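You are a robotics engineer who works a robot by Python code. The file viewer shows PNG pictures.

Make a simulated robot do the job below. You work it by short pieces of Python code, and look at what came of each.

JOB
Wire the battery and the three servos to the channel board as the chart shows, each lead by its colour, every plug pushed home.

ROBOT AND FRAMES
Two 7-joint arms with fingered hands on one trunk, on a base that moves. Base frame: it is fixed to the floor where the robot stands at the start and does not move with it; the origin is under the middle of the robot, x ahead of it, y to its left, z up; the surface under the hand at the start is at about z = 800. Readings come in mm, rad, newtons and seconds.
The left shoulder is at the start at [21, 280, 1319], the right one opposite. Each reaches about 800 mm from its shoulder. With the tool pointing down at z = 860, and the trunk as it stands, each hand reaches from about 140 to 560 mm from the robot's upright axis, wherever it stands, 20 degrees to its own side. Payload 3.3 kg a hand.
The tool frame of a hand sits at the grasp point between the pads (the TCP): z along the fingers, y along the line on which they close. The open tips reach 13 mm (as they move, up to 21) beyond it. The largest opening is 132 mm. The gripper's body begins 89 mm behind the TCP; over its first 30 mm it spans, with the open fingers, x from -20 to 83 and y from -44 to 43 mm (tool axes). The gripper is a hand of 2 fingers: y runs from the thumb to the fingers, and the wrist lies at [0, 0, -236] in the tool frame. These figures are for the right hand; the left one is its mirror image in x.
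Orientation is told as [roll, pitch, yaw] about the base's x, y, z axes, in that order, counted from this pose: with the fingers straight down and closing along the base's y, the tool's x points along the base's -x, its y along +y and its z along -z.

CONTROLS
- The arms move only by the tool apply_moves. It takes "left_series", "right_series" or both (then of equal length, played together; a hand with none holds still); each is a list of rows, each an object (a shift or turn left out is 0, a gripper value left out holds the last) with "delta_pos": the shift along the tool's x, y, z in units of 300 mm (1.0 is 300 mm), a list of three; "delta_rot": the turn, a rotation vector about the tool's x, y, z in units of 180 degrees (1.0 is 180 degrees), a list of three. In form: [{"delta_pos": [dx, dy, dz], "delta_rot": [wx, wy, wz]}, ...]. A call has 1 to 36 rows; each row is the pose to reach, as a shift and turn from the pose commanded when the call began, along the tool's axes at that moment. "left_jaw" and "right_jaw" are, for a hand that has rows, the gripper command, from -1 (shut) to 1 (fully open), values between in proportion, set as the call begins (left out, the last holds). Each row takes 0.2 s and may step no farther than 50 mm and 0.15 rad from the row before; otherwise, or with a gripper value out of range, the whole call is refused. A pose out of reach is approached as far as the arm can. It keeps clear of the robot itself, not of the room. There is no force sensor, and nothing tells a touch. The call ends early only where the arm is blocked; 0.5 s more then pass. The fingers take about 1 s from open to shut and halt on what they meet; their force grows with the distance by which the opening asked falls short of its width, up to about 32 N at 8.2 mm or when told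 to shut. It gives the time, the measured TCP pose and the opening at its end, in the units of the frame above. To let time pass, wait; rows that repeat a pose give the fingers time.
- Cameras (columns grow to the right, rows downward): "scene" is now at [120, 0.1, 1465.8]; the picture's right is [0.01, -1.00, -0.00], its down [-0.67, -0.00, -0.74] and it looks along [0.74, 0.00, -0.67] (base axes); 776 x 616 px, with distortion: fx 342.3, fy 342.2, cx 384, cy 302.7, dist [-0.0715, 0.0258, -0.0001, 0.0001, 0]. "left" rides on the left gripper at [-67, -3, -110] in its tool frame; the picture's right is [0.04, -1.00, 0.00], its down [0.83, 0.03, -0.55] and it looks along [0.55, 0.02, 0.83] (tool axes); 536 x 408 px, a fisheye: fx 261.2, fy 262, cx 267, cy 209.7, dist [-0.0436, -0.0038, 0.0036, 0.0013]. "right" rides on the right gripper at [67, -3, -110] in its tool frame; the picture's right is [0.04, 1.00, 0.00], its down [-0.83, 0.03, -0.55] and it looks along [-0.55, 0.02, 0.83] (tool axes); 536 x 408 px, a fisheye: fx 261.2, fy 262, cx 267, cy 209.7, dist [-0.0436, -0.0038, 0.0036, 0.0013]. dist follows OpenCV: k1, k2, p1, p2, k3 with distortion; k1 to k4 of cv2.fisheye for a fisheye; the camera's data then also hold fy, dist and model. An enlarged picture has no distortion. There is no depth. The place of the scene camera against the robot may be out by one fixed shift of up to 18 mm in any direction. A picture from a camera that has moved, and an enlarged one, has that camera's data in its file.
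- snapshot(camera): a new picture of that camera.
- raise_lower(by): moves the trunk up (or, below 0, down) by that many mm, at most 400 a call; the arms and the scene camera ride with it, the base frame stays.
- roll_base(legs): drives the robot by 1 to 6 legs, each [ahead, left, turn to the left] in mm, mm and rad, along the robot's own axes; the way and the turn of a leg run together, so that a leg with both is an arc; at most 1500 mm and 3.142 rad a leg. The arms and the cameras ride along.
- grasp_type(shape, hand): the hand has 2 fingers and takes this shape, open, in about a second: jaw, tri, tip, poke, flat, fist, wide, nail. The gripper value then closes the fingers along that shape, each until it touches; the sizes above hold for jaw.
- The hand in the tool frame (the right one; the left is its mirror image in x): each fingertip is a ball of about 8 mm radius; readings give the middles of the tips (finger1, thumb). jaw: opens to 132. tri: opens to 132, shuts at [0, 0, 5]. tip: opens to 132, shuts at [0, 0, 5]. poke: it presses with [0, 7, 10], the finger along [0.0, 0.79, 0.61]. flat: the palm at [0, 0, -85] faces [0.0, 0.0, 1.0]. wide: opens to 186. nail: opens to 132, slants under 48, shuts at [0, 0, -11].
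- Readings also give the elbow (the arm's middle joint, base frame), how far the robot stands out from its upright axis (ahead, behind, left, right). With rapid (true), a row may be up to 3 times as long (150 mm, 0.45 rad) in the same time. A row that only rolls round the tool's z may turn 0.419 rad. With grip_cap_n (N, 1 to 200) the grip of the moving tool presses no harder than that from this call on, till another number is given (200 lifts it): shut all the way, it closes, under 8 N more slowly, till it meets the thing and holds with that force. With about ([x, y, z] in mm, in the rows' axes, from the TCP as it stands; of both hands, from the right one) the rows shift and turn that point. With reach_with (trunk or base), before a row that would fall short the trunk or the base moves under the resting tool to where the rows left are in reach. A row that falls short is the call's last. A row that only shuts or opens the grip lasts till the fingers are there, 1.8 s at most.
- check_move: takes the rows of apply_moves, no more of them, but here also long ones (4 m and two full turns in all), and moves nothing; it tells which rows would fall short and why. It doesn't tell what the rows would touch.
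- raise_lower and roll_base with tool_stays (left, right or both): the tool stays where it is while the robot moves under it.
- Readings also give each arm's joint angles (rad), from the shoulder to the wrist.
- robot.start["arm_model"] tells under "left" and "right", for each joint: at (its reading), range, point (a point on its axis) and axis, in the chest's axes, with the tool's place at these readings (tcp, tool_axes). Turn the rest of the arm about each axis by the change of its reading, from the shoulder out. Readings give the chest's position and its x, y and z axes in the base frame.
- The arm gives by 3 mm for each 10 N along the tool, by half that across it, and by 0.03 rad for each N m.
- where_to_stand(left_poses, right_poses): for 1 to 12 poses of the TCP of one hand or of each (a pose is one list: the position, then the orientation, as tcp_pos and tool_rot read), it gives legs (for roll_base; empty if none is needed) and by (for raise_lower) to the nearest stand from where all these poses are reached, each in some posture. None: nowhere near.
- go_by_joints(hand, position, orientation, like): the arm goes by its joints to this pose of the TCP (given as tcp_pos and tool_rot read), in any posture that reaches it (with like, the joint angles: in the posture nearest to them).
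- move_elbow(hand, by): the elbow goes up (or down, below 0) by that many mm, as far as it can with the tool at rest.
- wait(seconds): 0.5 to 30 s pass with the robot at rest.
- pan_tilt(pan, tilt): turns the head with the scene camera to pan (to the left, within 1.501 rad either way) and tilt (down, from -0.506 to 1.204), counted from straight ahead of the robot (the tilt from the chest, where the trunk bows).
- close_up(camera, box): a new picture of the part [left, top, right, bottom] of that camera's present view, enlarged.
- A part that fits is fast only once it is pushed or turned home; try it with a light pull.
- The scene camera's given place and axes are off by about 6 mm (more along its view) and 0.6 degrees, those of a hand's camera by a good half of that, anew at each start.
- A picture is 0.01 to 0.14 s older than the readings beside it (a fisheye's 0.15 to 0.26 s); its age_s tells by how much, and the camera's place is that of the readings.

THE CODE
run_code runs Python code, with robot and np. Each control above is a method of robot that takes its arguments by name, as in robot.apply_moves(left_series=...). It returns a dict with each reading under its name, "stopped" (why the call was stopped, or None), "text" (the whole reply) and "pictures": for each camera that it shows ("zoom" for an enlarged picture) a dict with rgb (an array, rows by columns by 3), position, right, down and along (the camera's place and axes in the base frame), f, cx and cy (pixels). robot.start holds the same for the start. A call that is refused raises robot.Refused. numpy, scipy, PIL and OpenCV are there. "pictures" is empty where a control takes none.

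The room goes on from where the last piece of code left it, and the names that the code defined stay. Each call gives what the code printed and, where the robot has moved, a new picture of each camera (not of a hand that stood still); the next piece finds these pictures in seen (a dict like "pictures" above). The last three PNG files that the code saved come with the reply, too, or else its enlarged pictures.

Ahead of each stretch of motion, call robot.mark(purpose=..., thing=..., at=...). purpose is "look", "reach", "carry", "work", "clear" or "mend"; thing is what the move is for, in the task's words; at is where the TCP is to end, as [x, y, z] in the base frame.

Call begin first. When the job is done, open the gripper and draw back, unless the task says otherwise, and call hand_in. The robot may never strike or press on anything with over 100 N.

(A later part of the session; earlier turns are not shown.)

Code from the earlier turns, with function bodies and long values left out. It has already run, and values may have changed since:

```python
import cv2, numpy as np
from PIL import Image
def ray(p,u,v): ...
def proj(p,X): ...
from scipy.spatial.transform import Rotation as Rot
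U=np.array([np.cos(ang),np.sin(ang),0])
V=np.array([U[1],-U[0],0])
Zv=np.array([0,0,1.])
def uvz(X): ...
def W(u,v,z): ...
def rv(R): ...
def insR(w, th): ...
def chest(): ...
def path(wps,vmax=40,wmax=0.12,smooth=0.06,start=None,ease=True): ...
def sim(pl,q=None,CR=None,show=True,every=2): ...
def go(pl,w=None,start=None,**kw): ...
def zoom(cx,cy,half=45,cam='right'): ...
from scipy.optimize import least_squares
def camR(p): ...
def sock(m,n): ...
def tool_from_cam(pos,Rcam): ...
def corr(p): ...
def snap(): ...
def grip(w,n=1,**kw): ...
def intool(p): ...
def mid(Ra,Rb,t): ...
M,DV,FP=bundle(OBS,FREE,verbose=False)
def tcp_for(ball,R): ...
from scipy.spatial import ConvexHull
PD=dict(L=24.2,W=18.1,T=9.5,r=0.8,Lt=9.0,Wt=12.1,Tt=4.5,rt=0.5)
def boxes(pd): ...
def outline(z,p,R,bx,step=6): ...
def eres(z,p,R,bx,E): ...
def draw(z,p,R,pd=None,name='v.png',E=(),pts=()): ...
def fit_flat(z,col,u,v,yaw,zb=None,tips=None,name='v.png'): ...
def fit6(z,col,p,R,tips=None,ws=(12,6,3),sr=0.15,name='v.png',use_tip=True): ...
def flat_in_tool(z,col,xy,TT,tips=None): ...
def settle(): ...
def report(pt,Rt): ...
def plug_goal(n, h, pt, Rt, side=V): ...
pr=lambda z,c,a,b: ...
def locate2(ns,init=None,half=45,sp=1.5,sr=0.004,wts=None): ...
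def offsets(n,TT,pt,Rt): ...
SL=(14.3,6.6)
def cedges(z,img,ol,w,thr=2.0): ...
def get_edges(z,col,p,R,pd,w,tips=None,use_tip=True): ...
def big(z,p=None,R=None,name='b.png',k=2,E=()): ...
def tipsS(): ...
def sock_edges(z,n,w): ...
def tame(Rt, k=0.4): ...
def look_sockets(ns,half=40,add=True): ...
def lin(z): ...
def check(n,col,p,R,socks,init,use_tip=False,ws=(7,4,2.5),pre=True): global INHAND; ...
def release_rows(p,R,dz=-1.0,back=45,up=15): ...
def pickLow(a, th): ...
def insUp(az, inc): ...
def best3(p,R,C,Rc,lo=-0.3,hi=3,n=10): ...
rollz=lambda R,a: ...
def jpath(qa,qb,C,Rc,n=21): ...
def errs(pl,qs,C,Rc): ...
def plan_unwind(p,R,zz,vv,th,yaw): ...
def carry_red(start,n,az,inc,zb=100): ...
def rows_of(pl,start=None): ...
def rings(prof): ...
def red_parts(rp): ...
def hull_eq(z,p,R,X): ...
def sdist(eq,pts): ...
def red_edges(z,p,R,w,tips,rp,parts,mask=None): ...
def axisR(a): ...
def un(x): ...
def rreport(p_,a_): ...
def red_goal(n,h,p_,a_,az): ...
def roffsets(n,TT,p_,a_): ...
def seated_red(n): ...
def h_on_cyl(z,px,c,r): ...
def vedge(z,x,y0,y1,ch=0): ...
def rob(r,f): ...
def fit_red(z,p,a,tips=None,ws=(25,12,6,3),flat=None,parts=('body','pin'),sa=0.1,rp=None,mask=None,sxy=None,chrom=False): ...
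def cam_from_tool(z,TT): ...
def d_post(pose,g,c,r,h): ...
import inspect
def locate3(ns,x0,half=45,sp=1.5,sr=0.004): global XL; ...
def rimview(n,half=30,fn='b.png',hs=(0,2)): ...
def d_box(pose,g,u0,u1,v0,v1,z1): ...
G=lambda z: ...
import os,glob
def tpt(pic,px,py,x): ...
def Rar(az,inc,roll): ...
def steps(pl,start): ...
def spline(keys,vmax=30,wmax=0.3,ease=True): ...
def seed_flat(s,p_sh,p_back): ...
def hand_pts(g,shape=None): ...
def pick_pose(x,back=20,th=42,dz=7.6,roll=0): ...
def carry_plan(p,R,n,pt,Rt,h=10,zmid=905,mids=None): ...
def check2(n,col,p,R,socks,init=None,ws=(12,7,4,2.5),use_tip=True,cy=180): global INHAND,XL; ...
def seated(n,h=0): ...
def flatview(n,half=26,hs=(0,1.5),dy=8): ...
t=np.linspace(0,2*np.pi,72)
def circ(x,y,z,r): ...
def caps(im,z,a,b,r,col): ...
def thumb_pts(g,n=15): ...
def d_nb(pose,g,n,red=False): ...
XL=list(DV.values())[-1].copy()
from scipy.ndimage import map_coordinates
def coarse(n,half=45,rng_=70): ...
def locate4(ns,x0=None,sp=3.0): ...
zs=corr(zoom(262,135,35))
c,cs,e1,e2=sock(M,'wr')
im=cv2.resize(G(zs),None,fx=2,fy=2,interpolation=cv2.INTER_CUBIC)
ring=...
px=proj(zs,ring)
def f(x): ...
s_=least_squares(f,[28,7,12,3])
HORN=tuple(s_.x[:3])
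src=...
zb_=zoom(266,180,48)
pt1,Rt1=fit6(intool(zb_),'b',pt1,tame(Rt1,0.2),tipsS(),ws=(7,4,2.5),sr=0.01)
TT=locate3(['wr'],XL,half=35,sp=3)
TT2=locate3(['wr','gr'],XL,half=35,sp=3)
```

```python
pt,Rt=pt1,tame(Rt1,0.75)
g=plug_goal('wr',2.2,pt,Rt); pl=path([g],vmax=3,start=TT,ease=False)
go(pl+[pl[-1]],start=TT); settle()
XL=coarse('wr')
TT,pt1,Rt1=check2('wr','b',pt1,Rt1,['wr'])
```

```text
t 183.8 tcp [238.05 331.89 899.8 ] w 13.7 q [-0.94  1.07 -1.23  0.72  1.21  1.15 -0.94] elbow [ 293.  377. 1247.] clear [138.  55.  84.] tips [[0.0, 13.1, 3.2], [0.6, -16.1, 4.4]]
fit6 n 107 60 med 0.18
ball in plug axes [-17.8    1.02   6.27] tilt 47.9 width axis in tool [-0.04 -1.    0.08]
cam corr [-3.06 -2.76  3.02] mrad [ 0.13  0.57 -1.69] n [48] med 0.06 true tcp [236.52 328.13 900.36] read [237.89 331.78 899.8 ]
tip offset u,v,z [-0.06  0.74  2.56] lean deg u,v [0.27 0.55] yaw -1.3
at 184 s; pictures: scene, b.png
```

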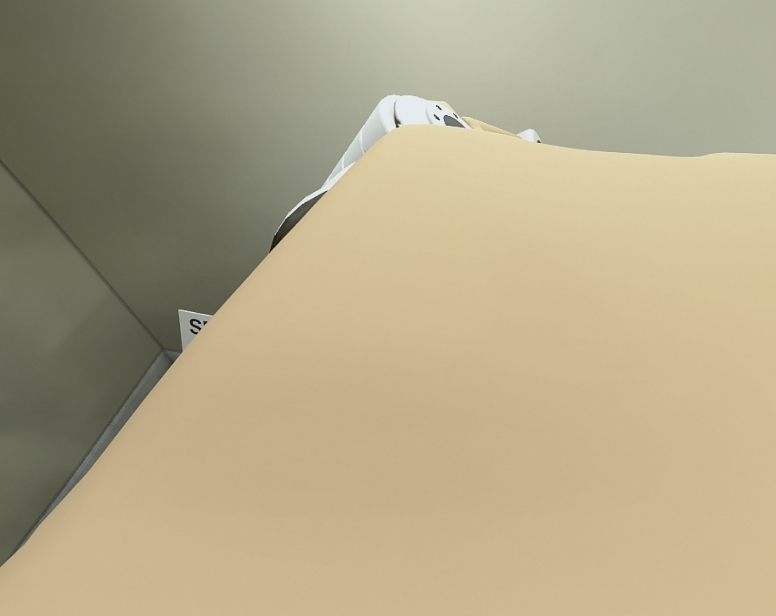

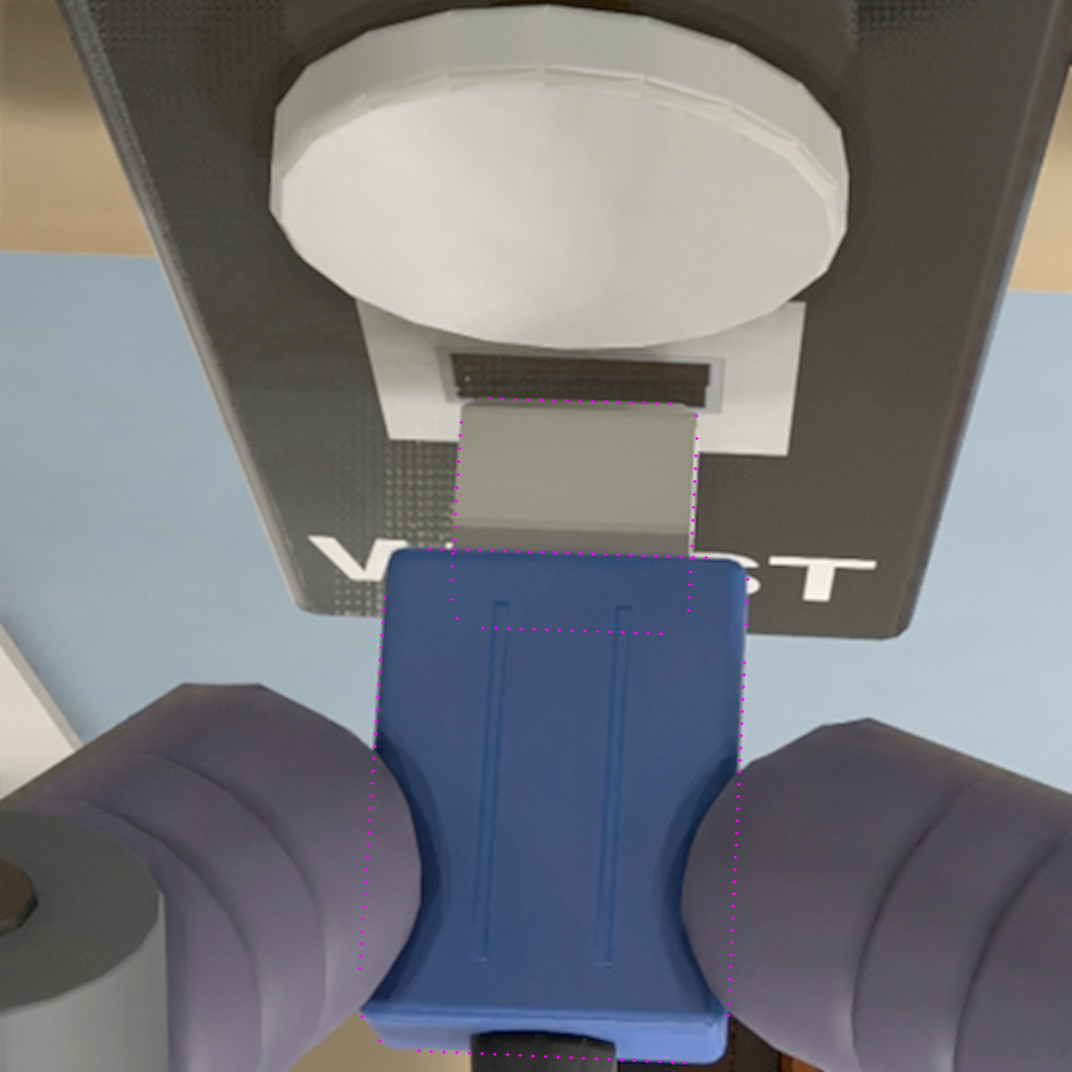

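```python
pt,Rt=pt1,Rt1
p,R=TT; p1=p-0.9*V
pl=[(p1-0.8*Zv,R),(p1-2.2*Zv,R),(p1-4.2*Zv,R),(p1-6.5*Zv,R),(p1-8.5*Zv,R)]
robot.mark(purpose='work',thing='push the blue plug home in the WRIST servo',at=[float(x) for x in p1-11.5*Zv])
go(pl,start=TT); settle()
TT,pt1,Rt1=check2('wr','b',pt-0.6*Rt[:,0],Rt,['wr','gr'],use_tip=False,ws=(16,9,4,2.5))
```

```text
t 185.8 tcp [239.39 329.65 892.6 ] w 14.1 q [-0.92  1.04 -1.21  0.69  1.18  1.19 -0.95] elbow [ 288.  374. 1240.] clear [133.  55.  76.] tips [[0.0, 13.1, 3.2], [-0.5, -15.0, 4.4]]
fit6 n 98 0 med 0.24
ball in plug axes [-16.43   0.52   6.14] tilt 48.7 width axis in tool [-0.05 -1.    0.08]
cam corr [-2.41 -2.05  3.69] mrad [ 4.56 -0.25 -6.8 ] n [41, 80] med 0.25 true tcp [236.96 326.9  893.25] read [239.33 329.74 892.5 ]
tip offset u,v,z [ 0.17 -0.14 -3.15] lean deg u,v [0.8  1.04] yaw -1.1
at 186 s; pictures: scene, right, b.png
```

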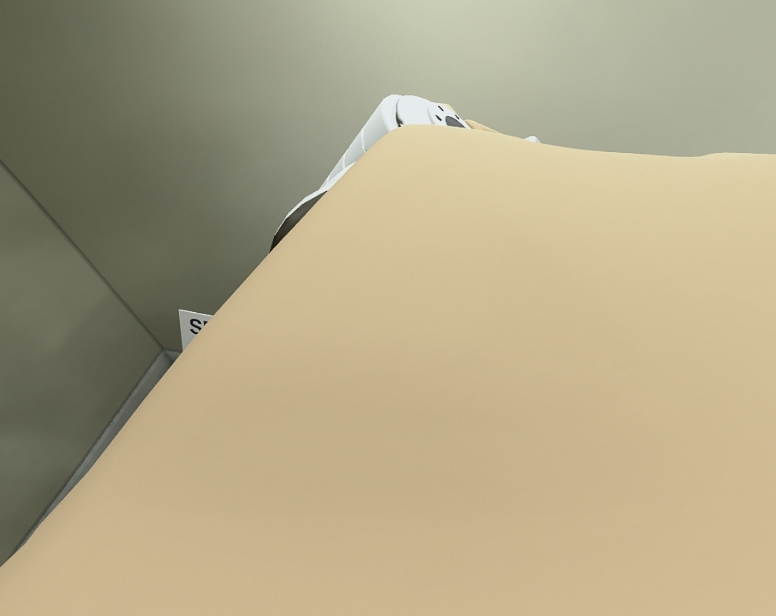

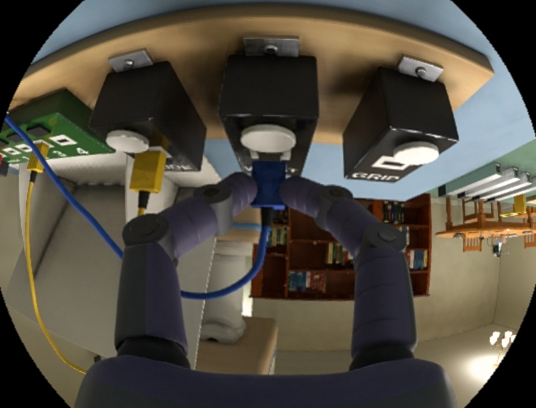

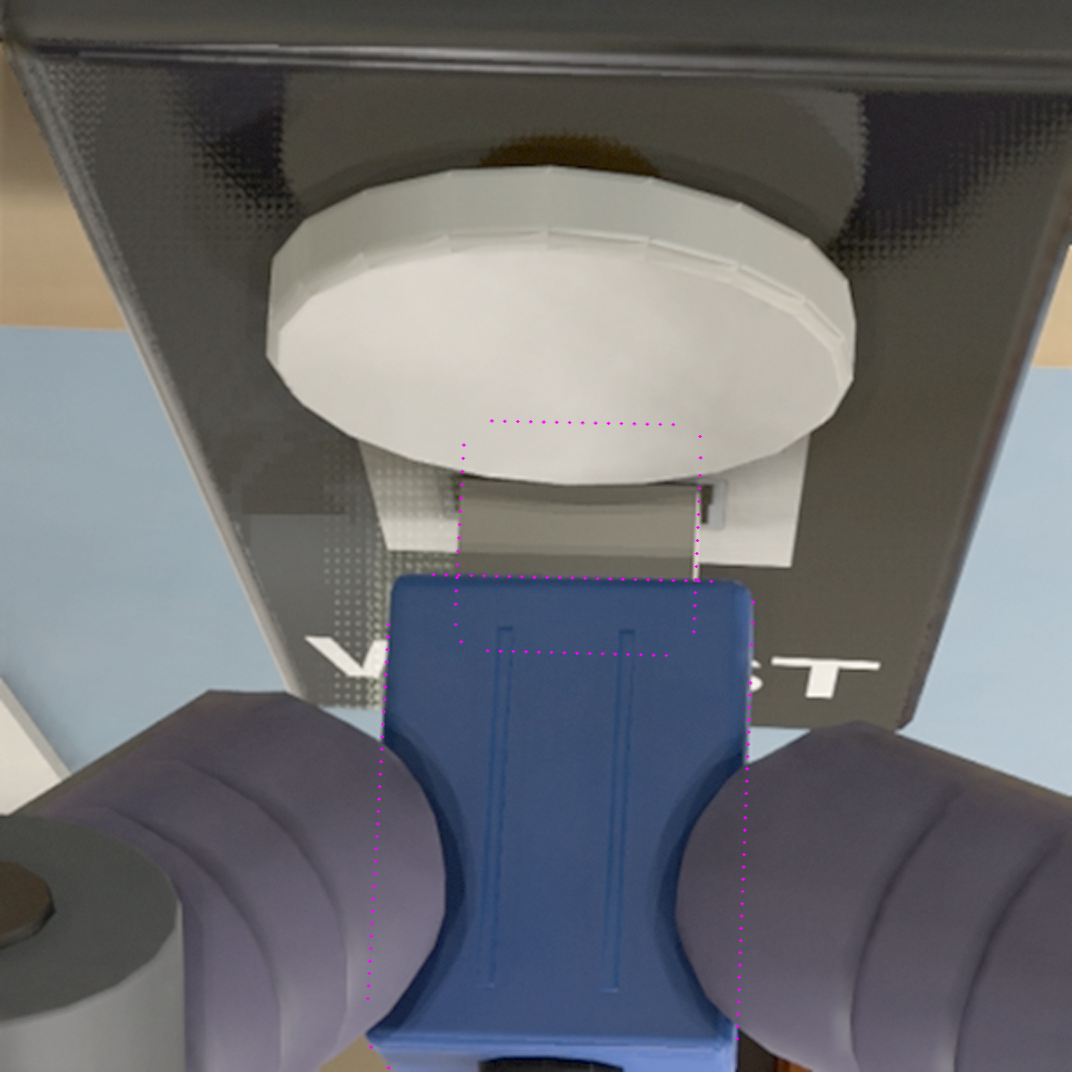

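```python
pt,Rt=pt1,Rt1
p,R=TT
pl=[(p-2*Zv,R),(p-4.4*Zv,R),(p-6.6*Zv,R),(p-8.6*Zv,R)]
go(pl,start=TT); settle()
def seatfit(n,col,half=34,ws=(12,6,3),h0=0.5):
    # fit a plug standing in socket n: height of shoulder, lean, from edges that fingers and horn do not hide
    c=sock(M,n)[0]; px=proj(corr(snap()),c+13*Zv)[0]; z=corr(zoom(px[0],px[1],half)); p0,R0_=seated(n); B=boxes(PD)['body']
    T_=tool_from_cam(z['position'],camR(z)); tips=[(T_[0]+T_[1]@b_,r_) for b_,r_ in tipsS()]
    def po(x): return p0+x[0]*U+x[1]*V+x[2]*Zv,Rot.from_rotvec(x[3:]).as_matrix()@R0_
    x=np.array([0,0,h0,0,0,0.]); horn=None
    if n in('sl','wr','gr'):
        ring=[c+V*HORN[0]+Zv*h+HORN[2]*(np.cos(a)*U+np.sin(a)*V) for a in np.linspace(0,6.28,24) for h in (HORN[1]-3,HORN[1])]
        q=proj(z,ring); horn=q[ConvexHull(q).vertices].astype(np.float32)
    for w in ws:
        Eb,_=get_edges(z,col,*po(x),PD,w,tips,False)
        if horn is not None: Eb=[e for e in Eb if cv2.pointPolygonTest(horn,(float(e[2][0]),float(e[2][1])),True)<-8]
        s=least_squares(lambda x:np.r_[eres(z,*po(x),B,Eb)/3,x[:2]/0.3,x[3:]/0.02],x,loss='cauchy',f_scale=1,x_scale='jac'); x=s.x
    print(n,'shoulder u,v,h',x[:3].round(2),'lean deg',np.degrees(x[3:]).round(1),'n',len(Eb))
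    im=cv2.resize(G(z),None,fx=1.5,fy=1.5,interpolation=cv2.INTER_CUBIC)
    for o in outline(z,*seated(n),B,6): cv2.circle(im,tuple((((np.array(o[2])+0.5)*1.5-0.5)*16).round().astype(int)),20,(255,0,255),-1,cv2.LINE_AA,4)
    return im
TT=locate3(['wr','gr'],XL,half=35); os.remove('s.png')
ia=seatfit('wr','b'); Image.fromarray(ia).save('b.png')
```

```text
t 187.3 tcp [238.45 330.36 886.3 ] w 15.1 q [-0.91  1.01 -1.16  0.65  1.12  1.23 -0.97] elbow [ 282.  374. 1236.] clear [129.  53.  69.] tips [[0.0, 13.1, 3.2], [-0.2, -14.2, 4.1]]
cam corr [-3.35 -0.73  3.89] mrad [ 0.74 -4.14 -5.62] n [6, 100] med 0.22 true tcp [237.41 328.32 886.61] read [238.43 330.58 886.  ]
wr shoulder u,v,h [0.59 2.29 0.65] lean deg [ 0.3 -0.9  0.5] n 79
at 188 s; pictures: scene, right, b.png
```

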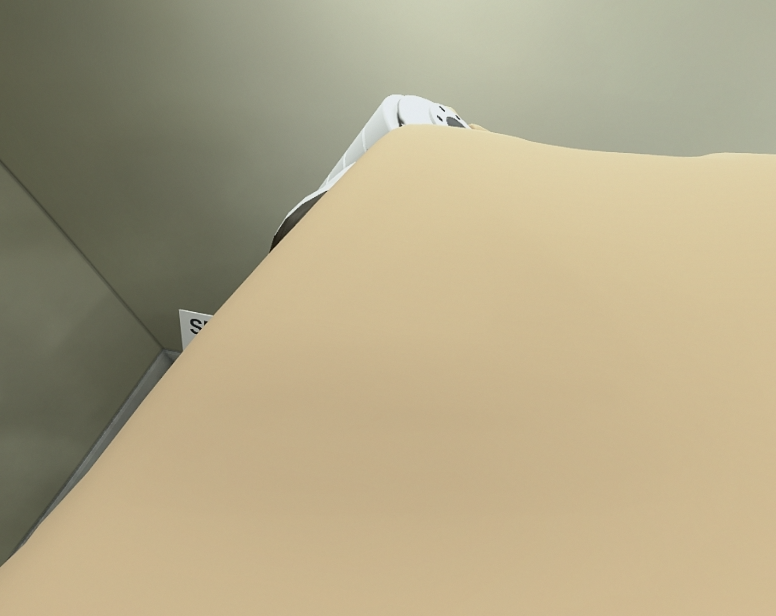

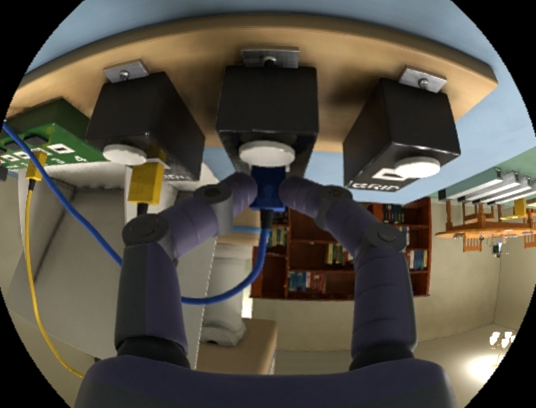

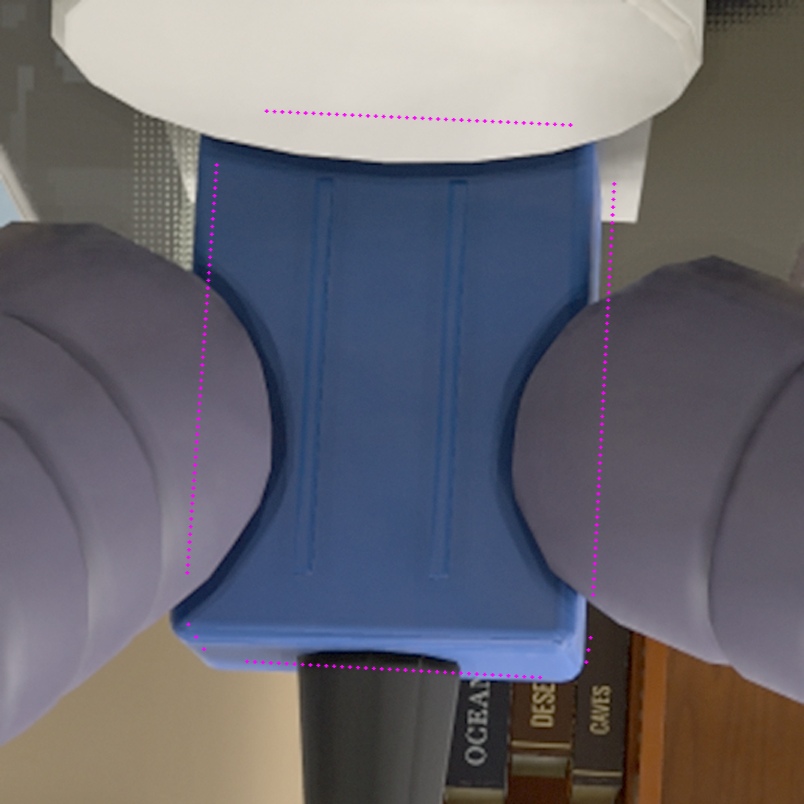

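```python
za=zoom(268,182,34)
p,R=TT
go([(p-2*Zv-0.4*V,R),(p-2*Zv-0.4*V,R)],start=TT); settle()
zb=zoom(268,182,34)
Image.fromarray(np.hstack([G(za),G(zb)])).resize((1608,804)).save('b.png')
TT=locate3(['gr'],XL,half=35); os.remove('s.png')
```

```text
t 188.5 tcp [237.24 331.12 885.4 ] w 13.4 q [-0.9   1.01 -1.16  0.64  1.12  1.23 -0.98] elbow [ 282.  374. 1236.] clear [129.  52.  68.] tips [[-0.4, 9.8, 3.6], [0.4, -9.7, 2.5]]
cam corr [-3.12 -1.71  2.97] mrad [ 1.16 -2.05 -4.47] n [98] med 0.21 true tcp [236.25 329.55 885.03] read [237.43 331.01 885.5 ]
at 189 s; pictures: scene, b.png
```

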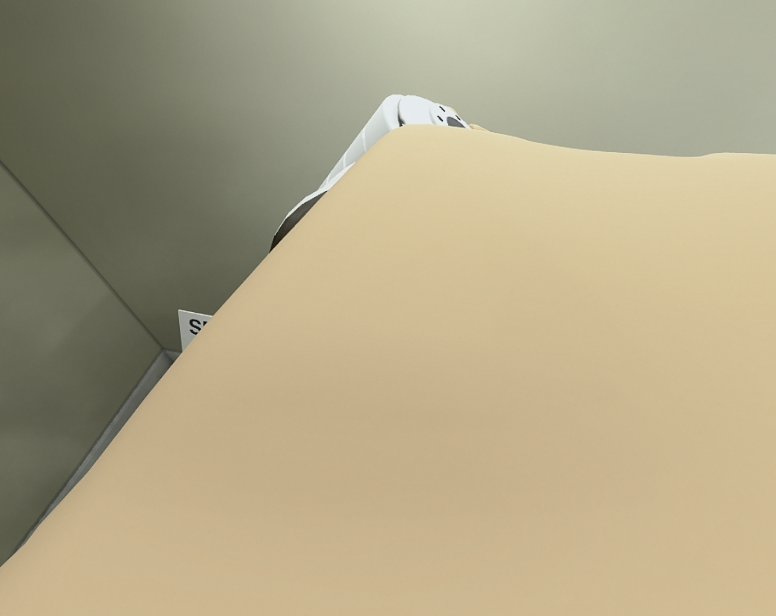

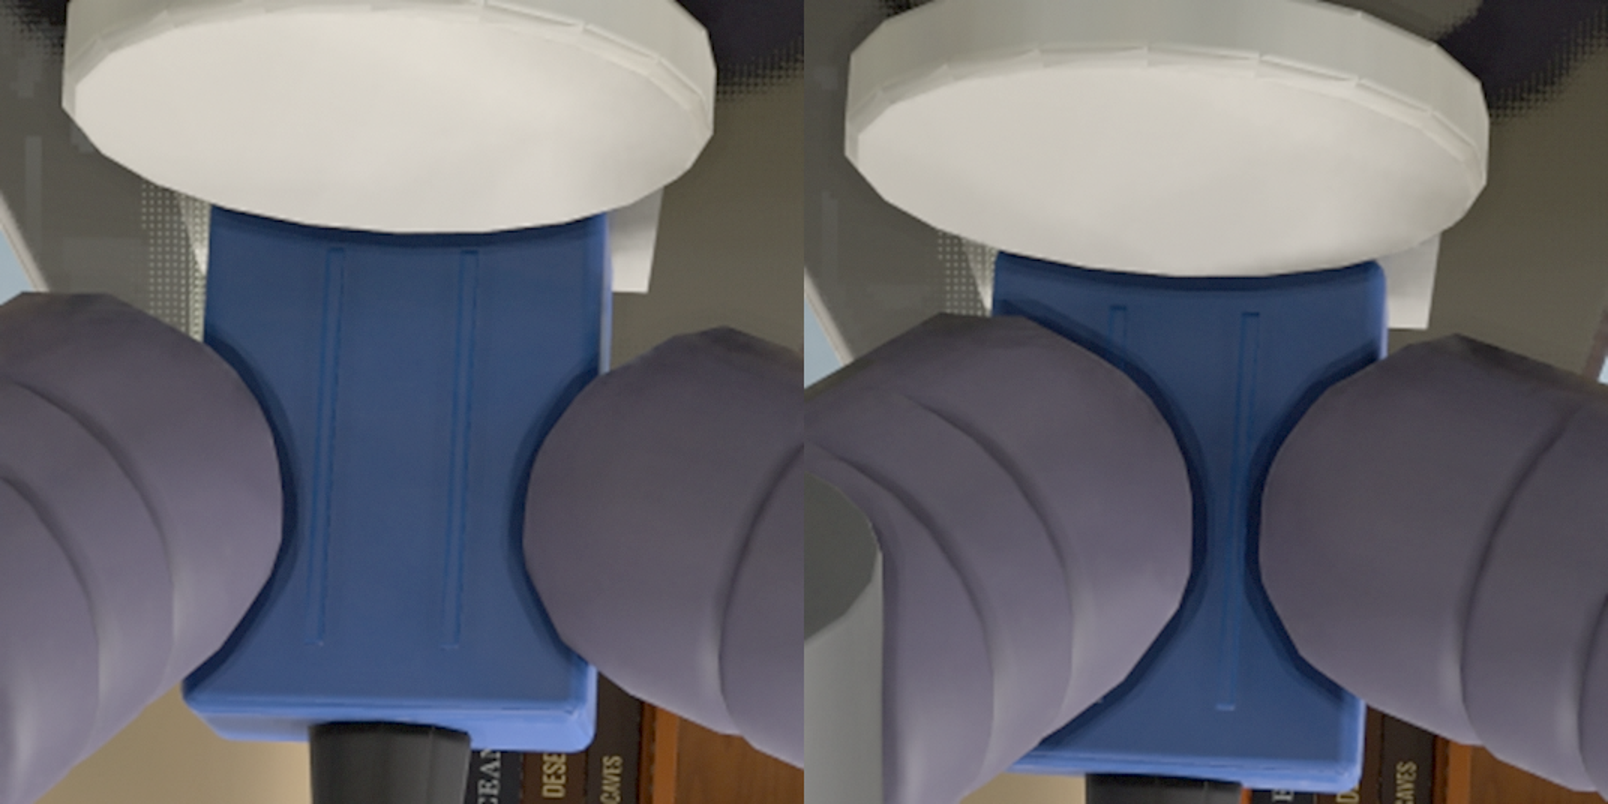

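```python
p,R=TT
robot.mark(purpose='mend',thing='blue plug in WRIST: pads slipped, grip it anew at its middle',at=[float(x) for x in p+4*Zv-6*V])
go([(p+2*Zv+0.5*V,R),(p+6*Zv+0.5*V,R),(p+8*Zv+0.5*V,R)],w=28,start=TT); settle()
INHAND=None
TT=locate3(['gr','wr'],XL,half=35); os.remove('s.png')
ia=seatfit('wr','b'); Image.fromarray(ia).save('b.png')
```

```text
t 190.0 tcp [239.2 328.1 888.1] w 29.9 q [-0.9   1.03 -1.21  0.67  1.16  1.19 -0.96] elbow [ 286.  372. 1238.] clear [132.  55.  72.] tips [[0.7, 24.4, 5.7], [0.0, -24.3, 5.9]]
cam corr [-3.19 -1.72  2.22] mrad [ 6.4  -1.27 -3.27] n [103, 32] med 0.25 true tcp [237.31 325.7  888.39] read [239.03 327.99 889.3 ]
wr shoulder u,v,h [ 0.19 -1.5   0.5 ] lean deg [-2.6 -0.9 -0. ] n 195
at 190 s; pictures: scene, right, b.png
```

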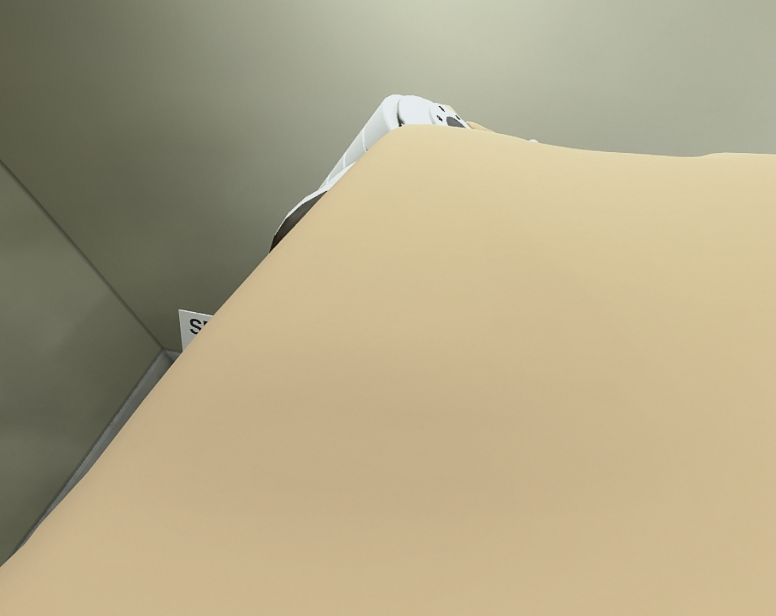

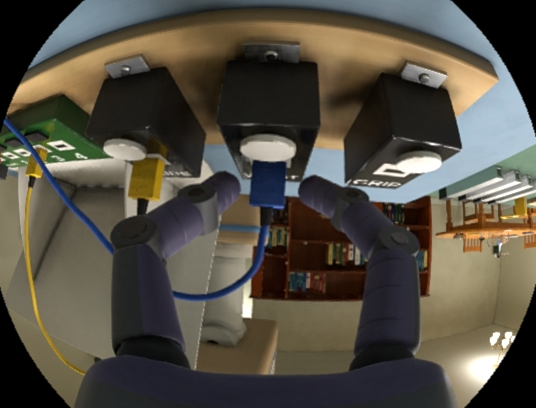

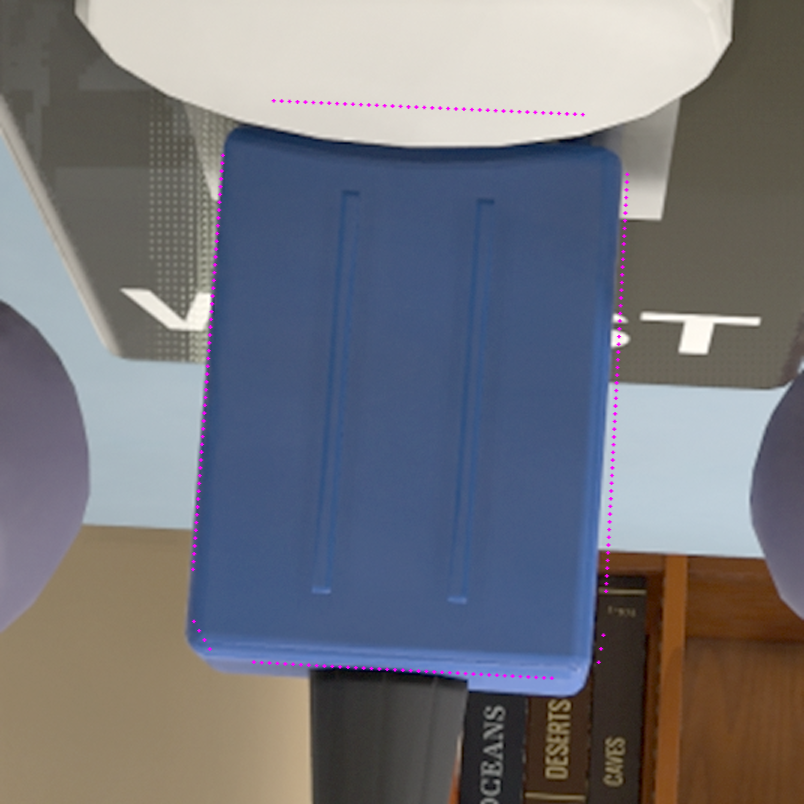

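```python
c=sock(M,'wr')[0]; R=insR(V,46)
gb=(tcp_for(c+19.5*Zv-0.8*V,R)+R[:,1]*0.8,R)
print(uvz(gb[0]),uvz(TT[0]),np.degrees(rv(TT[1].T@R)))
pl=path([gb],vmax=4,start=TT,ease=False)
go(pl,w=25,start=TT)
grip(0,n=5,grip_cap_n=20)
robot.mark(purpose='work',thing='press the blue plug home in the WRIST servo',at=[float(x) for x in gb[0]-1.5*Zv])
p1=gb[0]+0.6*V
go([(p1-1.5*Zv,R),(p1-3.2*Zv,R),(p1-4.8*Zv,R)],start=gb); settle()
TT=locate3(['gr','wr'],XL,half=35); os.remove('s.png')
ia=seatfit('wr','b'); za=zoom(268,182,34); Image.fromarray(ia).save('b.png')
```

```text
[236.54 321.51 891.33] [237.31 325.7  888.39] [-4.17  1.75 -1.44]
t 191.3 tcp [237.12 325.8  891.2 ] w 26.2 q [-0.71  1.18 -1.66  0.87  1.19  0.93 -1.03] elbow [ 327.  392. 1250.] clear [145.  63.  81.] tips [[-0.1, 18.8, 6.1], [0.0, -21.1, 3.4]]
t 192.8 tcp [237.62 325.76 890.9 ] w 15.2 q [-0.71  1.18 -1.66  0.87  1.19  0.94 -1.02] elbow [ 327.  392. 1250.] clear [144.  63.  80.] tips [[0.0, 10.8, 4.0], [0.2, -16.8, 4.6]]
t 193.6 tcp [237.85 326.51 890.9 ] w 15.2 q [-0.72  1.16 -1.62  0.84  1.19  0.96 -1.01] elbow [ 320.  390. 1248.] clear [141.  62.  76.] tips [[0.0, 10.8, 4.0], [0.2, -16.8, 4.6]]
cam corr [-3.97 -2.54  2.46] mrad [ 5.44 -1.17 -1.48] n [115, 48] med 0.26 true tcp [236.08 322.67 890.26] read [237.94 326.56 890.8 ]
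wr shoulder u,v,h [ 0.22 -0.34  0.21] lean deg [-2.   0.2  0. ] n 109
at 194 s; pictures: scene, right, b.png
```

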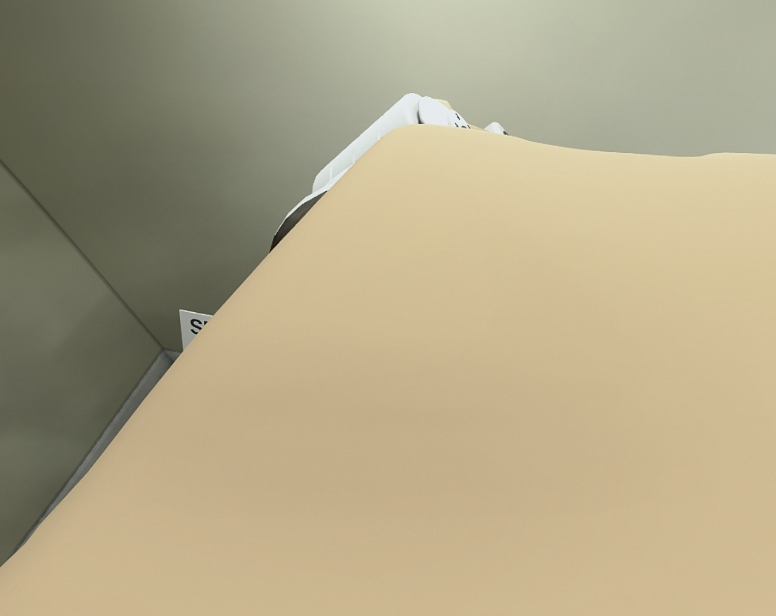

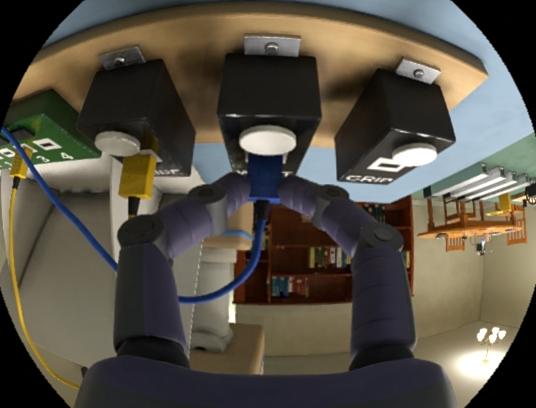

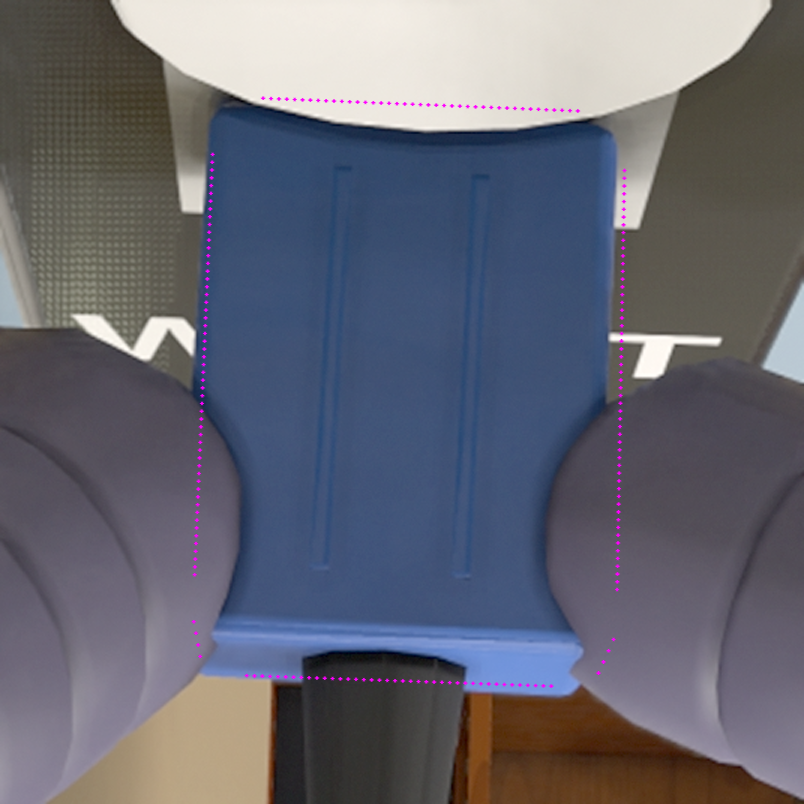

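```python
p,R=TT
go([(p+1.0*V-0.7*U-0.3*Zv,R),(p+1.3*V-0.9*U-0.8*Zv,R)],start=TT); settle()
TT=locate3(['gr','wr'],XL,half=35); os.remove('s.png')
ib=seatfit('wr','b'); Image.fromarray(np.hstack([ia,ib])).save('b.png')
```

```text
t 194.8 tcp [238.01 326.26 889.4 ] w 15.2 q [-0.74  1.15 -1.59  0.82  1.19  0.98 -1.  ] elbow [ 320.  390. 1244.] clear [140.  61.  76.] tips [[0.0, 10.8, 4.0], [0.2, -16.8, 4.6]]
cam corr [-3.13 -2.49  2.58] mrad [ 4.34 -0.4  -1.67] n [114, 44] med 0.27 true tcp [235.6  323.29 889.94] read [238.01 326.26 889.4 ]
wr shoulder u,v,h [ 0.13 -0.45  0.05] lean deg [-0.4  0.   0.4] n 106
at 195 s; pictures: scene, b.png
```

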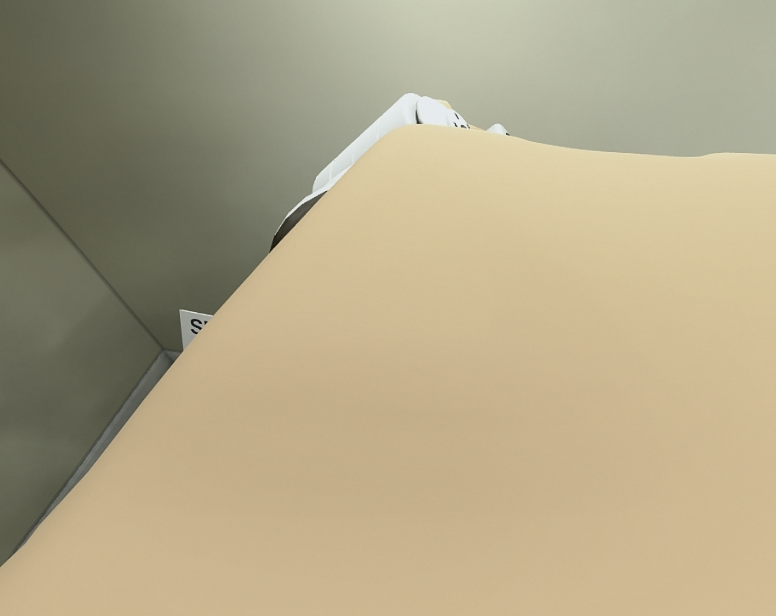

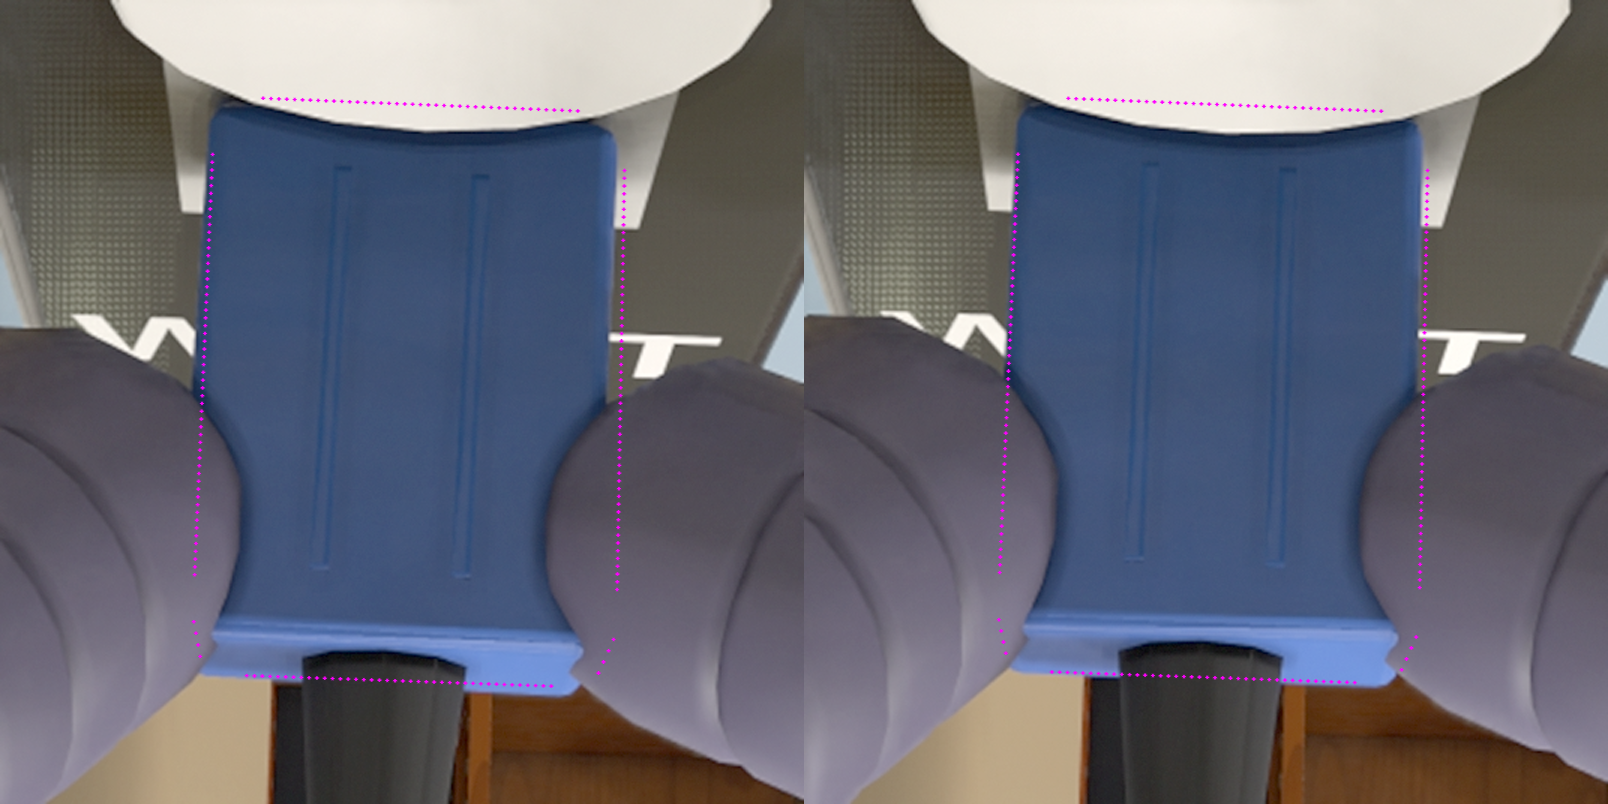

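```python
p,R=TT
robot.mark(purpose='work',thing='light pull on the blue plug in WRIST',at=[float(x) for x in p+2*Zv])
go([(p+3*Zv,R),(p+6.2*Zv,R)],start=TT); settle()
TT=locate3(['gr','wr'],XL,half=35); os.remove('s.png')
ic=seatfit('wr','b'); Image.fromarray(np.hstack([ib,ic])).save('b.png')
```

```text
t 196.0 tcp [237.26 326.13 891.1 ] w 15.1 q [-0.73  1.17 -1.62  0.84  1.2   0.96 -1.01] elbow [ 322.  390. 1249.] clear [142.  62.  78.] tips [[0.0, 10.8, 4.0], [0.2, -16.8, 4.6]]
cam corr [-3.61 -2.98  2.08] mrad [ 5.22 -0.61 -2.41] n [115, 49] med 0.29 true tcp [235.42 323.45 891.29] read [237.23 325.99 891.1 ]
wr shoulder u,v,h [ 0.1  -0.51  0.04] lean deg [-0.3 -0.1  0. ] n 116
at 196 s; pictures: scene, b.png
```

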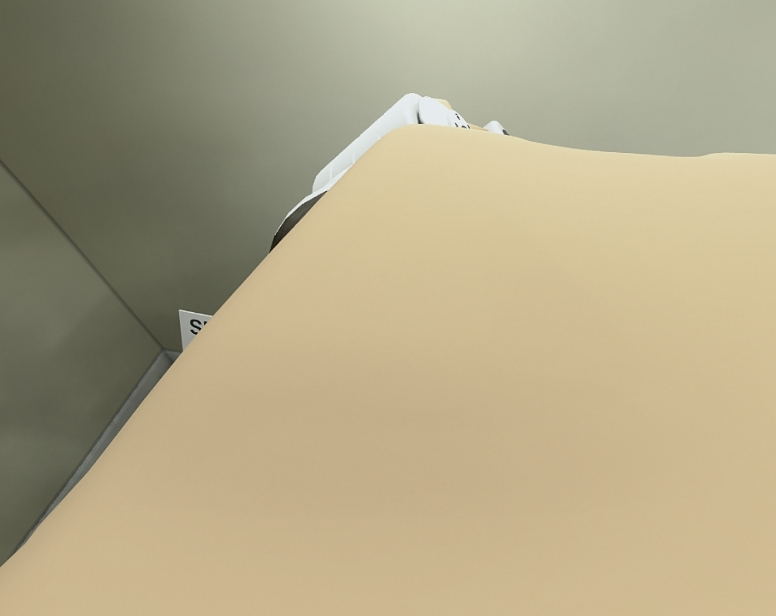

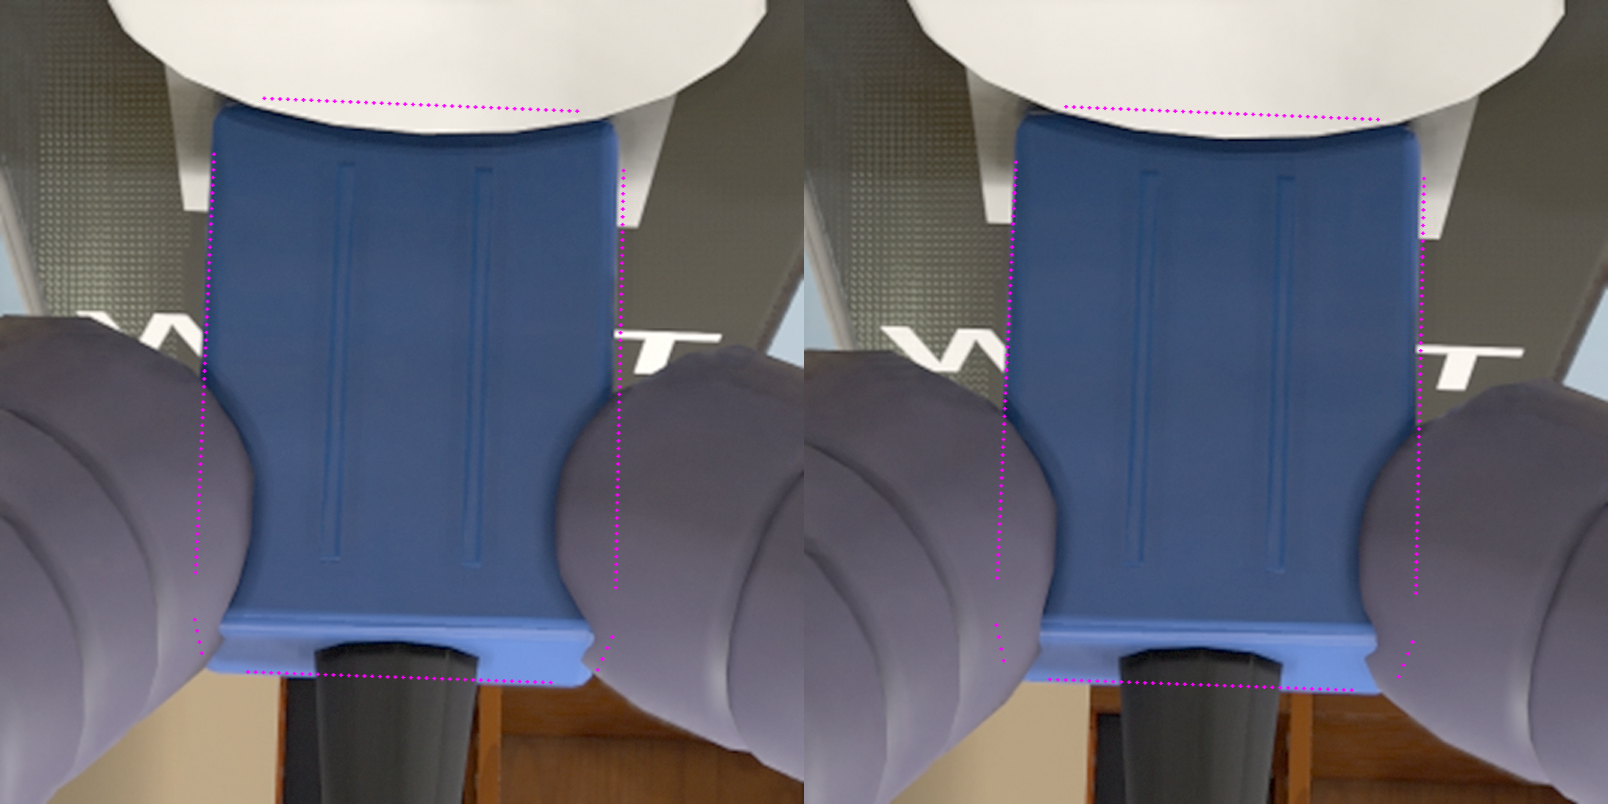

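```python
p,R=TT; INHAND=None
rel=[(p-0.5*Zv,R),(p-0.5*Zv,R),(p-R[:,2]*3+1*V,R),(p-R[:,2]*12+5*V,R),(p-R[:,2]*18+16*V,R)]
Rh=insUp(118,43)
wps=[(W(280,410,900),mid(R,Rh,0.36)),(W(400,462,893),mid(R,Rh,0.72)),(W(510,472,885),Rh)]
pl=path(wps,vmax=34,wmax=0.125,start=rel[-1])
C,Rc=chest(); qs=sim(rel+pl,every=3); print(len(pl),errs(rel+pl,qs,C,Rc).max(),steps(pl,rel[-1]))
c=robot.check_move(right_series=rows_of(rel+pl,TT)); print(c['text'])
assert 'every row' in c['text']
robot.mark(purpose='clear',thing='blue plug in WRIST',at=[float(x) for x in rel[-1][0]])
go(rel,w=28,start=TT)
robot.mark(purpose='reach',thing='loose blue plug',at=[float(x) for x in W(560,490,832)])
r=go(path(wps,vmax=34,wmax=0.125),w=32); print(r['stopped']); settle()
Image.fromarray(snap()['rgb']).resize((1072,816)).save('f.png')
```

```text
0 True [235. 323. 891.] [-0.71  1.17 -1.64  0.86  1.19  0.94 -1.02] [142.  64.  77.] elb [ 323.  394. 1248.]
3 True [235. 337. 900.] [-0.82  1.15 -1.48  0.77  1.22  1.04 -0.96] [143.  50.  86.] elb [ 311.  391. 1251.]
6 True [243. 362. 903.] [-0.77  1.19 -1.64  0.74  1.34  0.89 -0.95] [146.  39. 101.] elb [ 320.  396. 1256.]
9 True [267. 392. 901.] [-0.3   1.44 -2.21  1.26  1.14  0.46 -1.51] [164.  59. 132.] elb [ 383.  417. 1298.]
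12 True [306. 421. 898.] [-0.19  1.57 -2.21  1.54  1.    0.2  -1.92] [174.  87. 155.] elb [ 397.  422. 1331.]
15 True [368. 448. 895.] [-0.12  1.61 -2.14  1.68  1.01 -0.09 -2.25] [176.  92. 149.] elb [ 401.  422. 1340.]
18 True [436. 465. 890.] [-0.07  1.53 -2.09  1.71  1.14 -0.36 -2.58] [171. 108. 136.] elb [ 401.  420. 1317.]
21 True [503. 471. 886.] [-0.03  1.39 -2.04  1.62  1.3  -0.54 -2.89] [152. 130. 117.] elb [ 401.  412. 1275.]
22 True [510. 472. 885.] [-0.03  1.37 -2.03  1.6   1.32 -0.55 -2.92] [151. 132. 114.] elb [ 401.  410. 1269.]
18 0.11990203776998985 (np.float64(24.71486998744769), np.float64(0.11766670865554488))
every row is in reach
right fingertips at the last pose, as now bent (base frame): [[1490.0, -22.0, 884.0], [1487.0, 6.0, 883.0]]
t 198.7 tcp [237.36 355.17 906.2 ] w 28.8 q [-0.93  1.1  -1.22  0.67  1.16  1.22 -0.95] elbow [ 300.  385. 1252.] clear [142.  33.  92.] tips [[0.4, 21.6, 4.5], [0.5, -22.2, 4.2]]
t 202.6 tcp [510.13 472.57 885.9 ] w 32.6 q [-0.35  1.38 -1.66  1.61  1.28 -0.5  -2.97] elbow [ 387.  413. 1276.] clear [150. 133. 116.] tips [[-0.6, 23.8, 5.1], [0.9, -23.6, 4.1]]
None
at 203 s; pictures: scene, right, f.png
```

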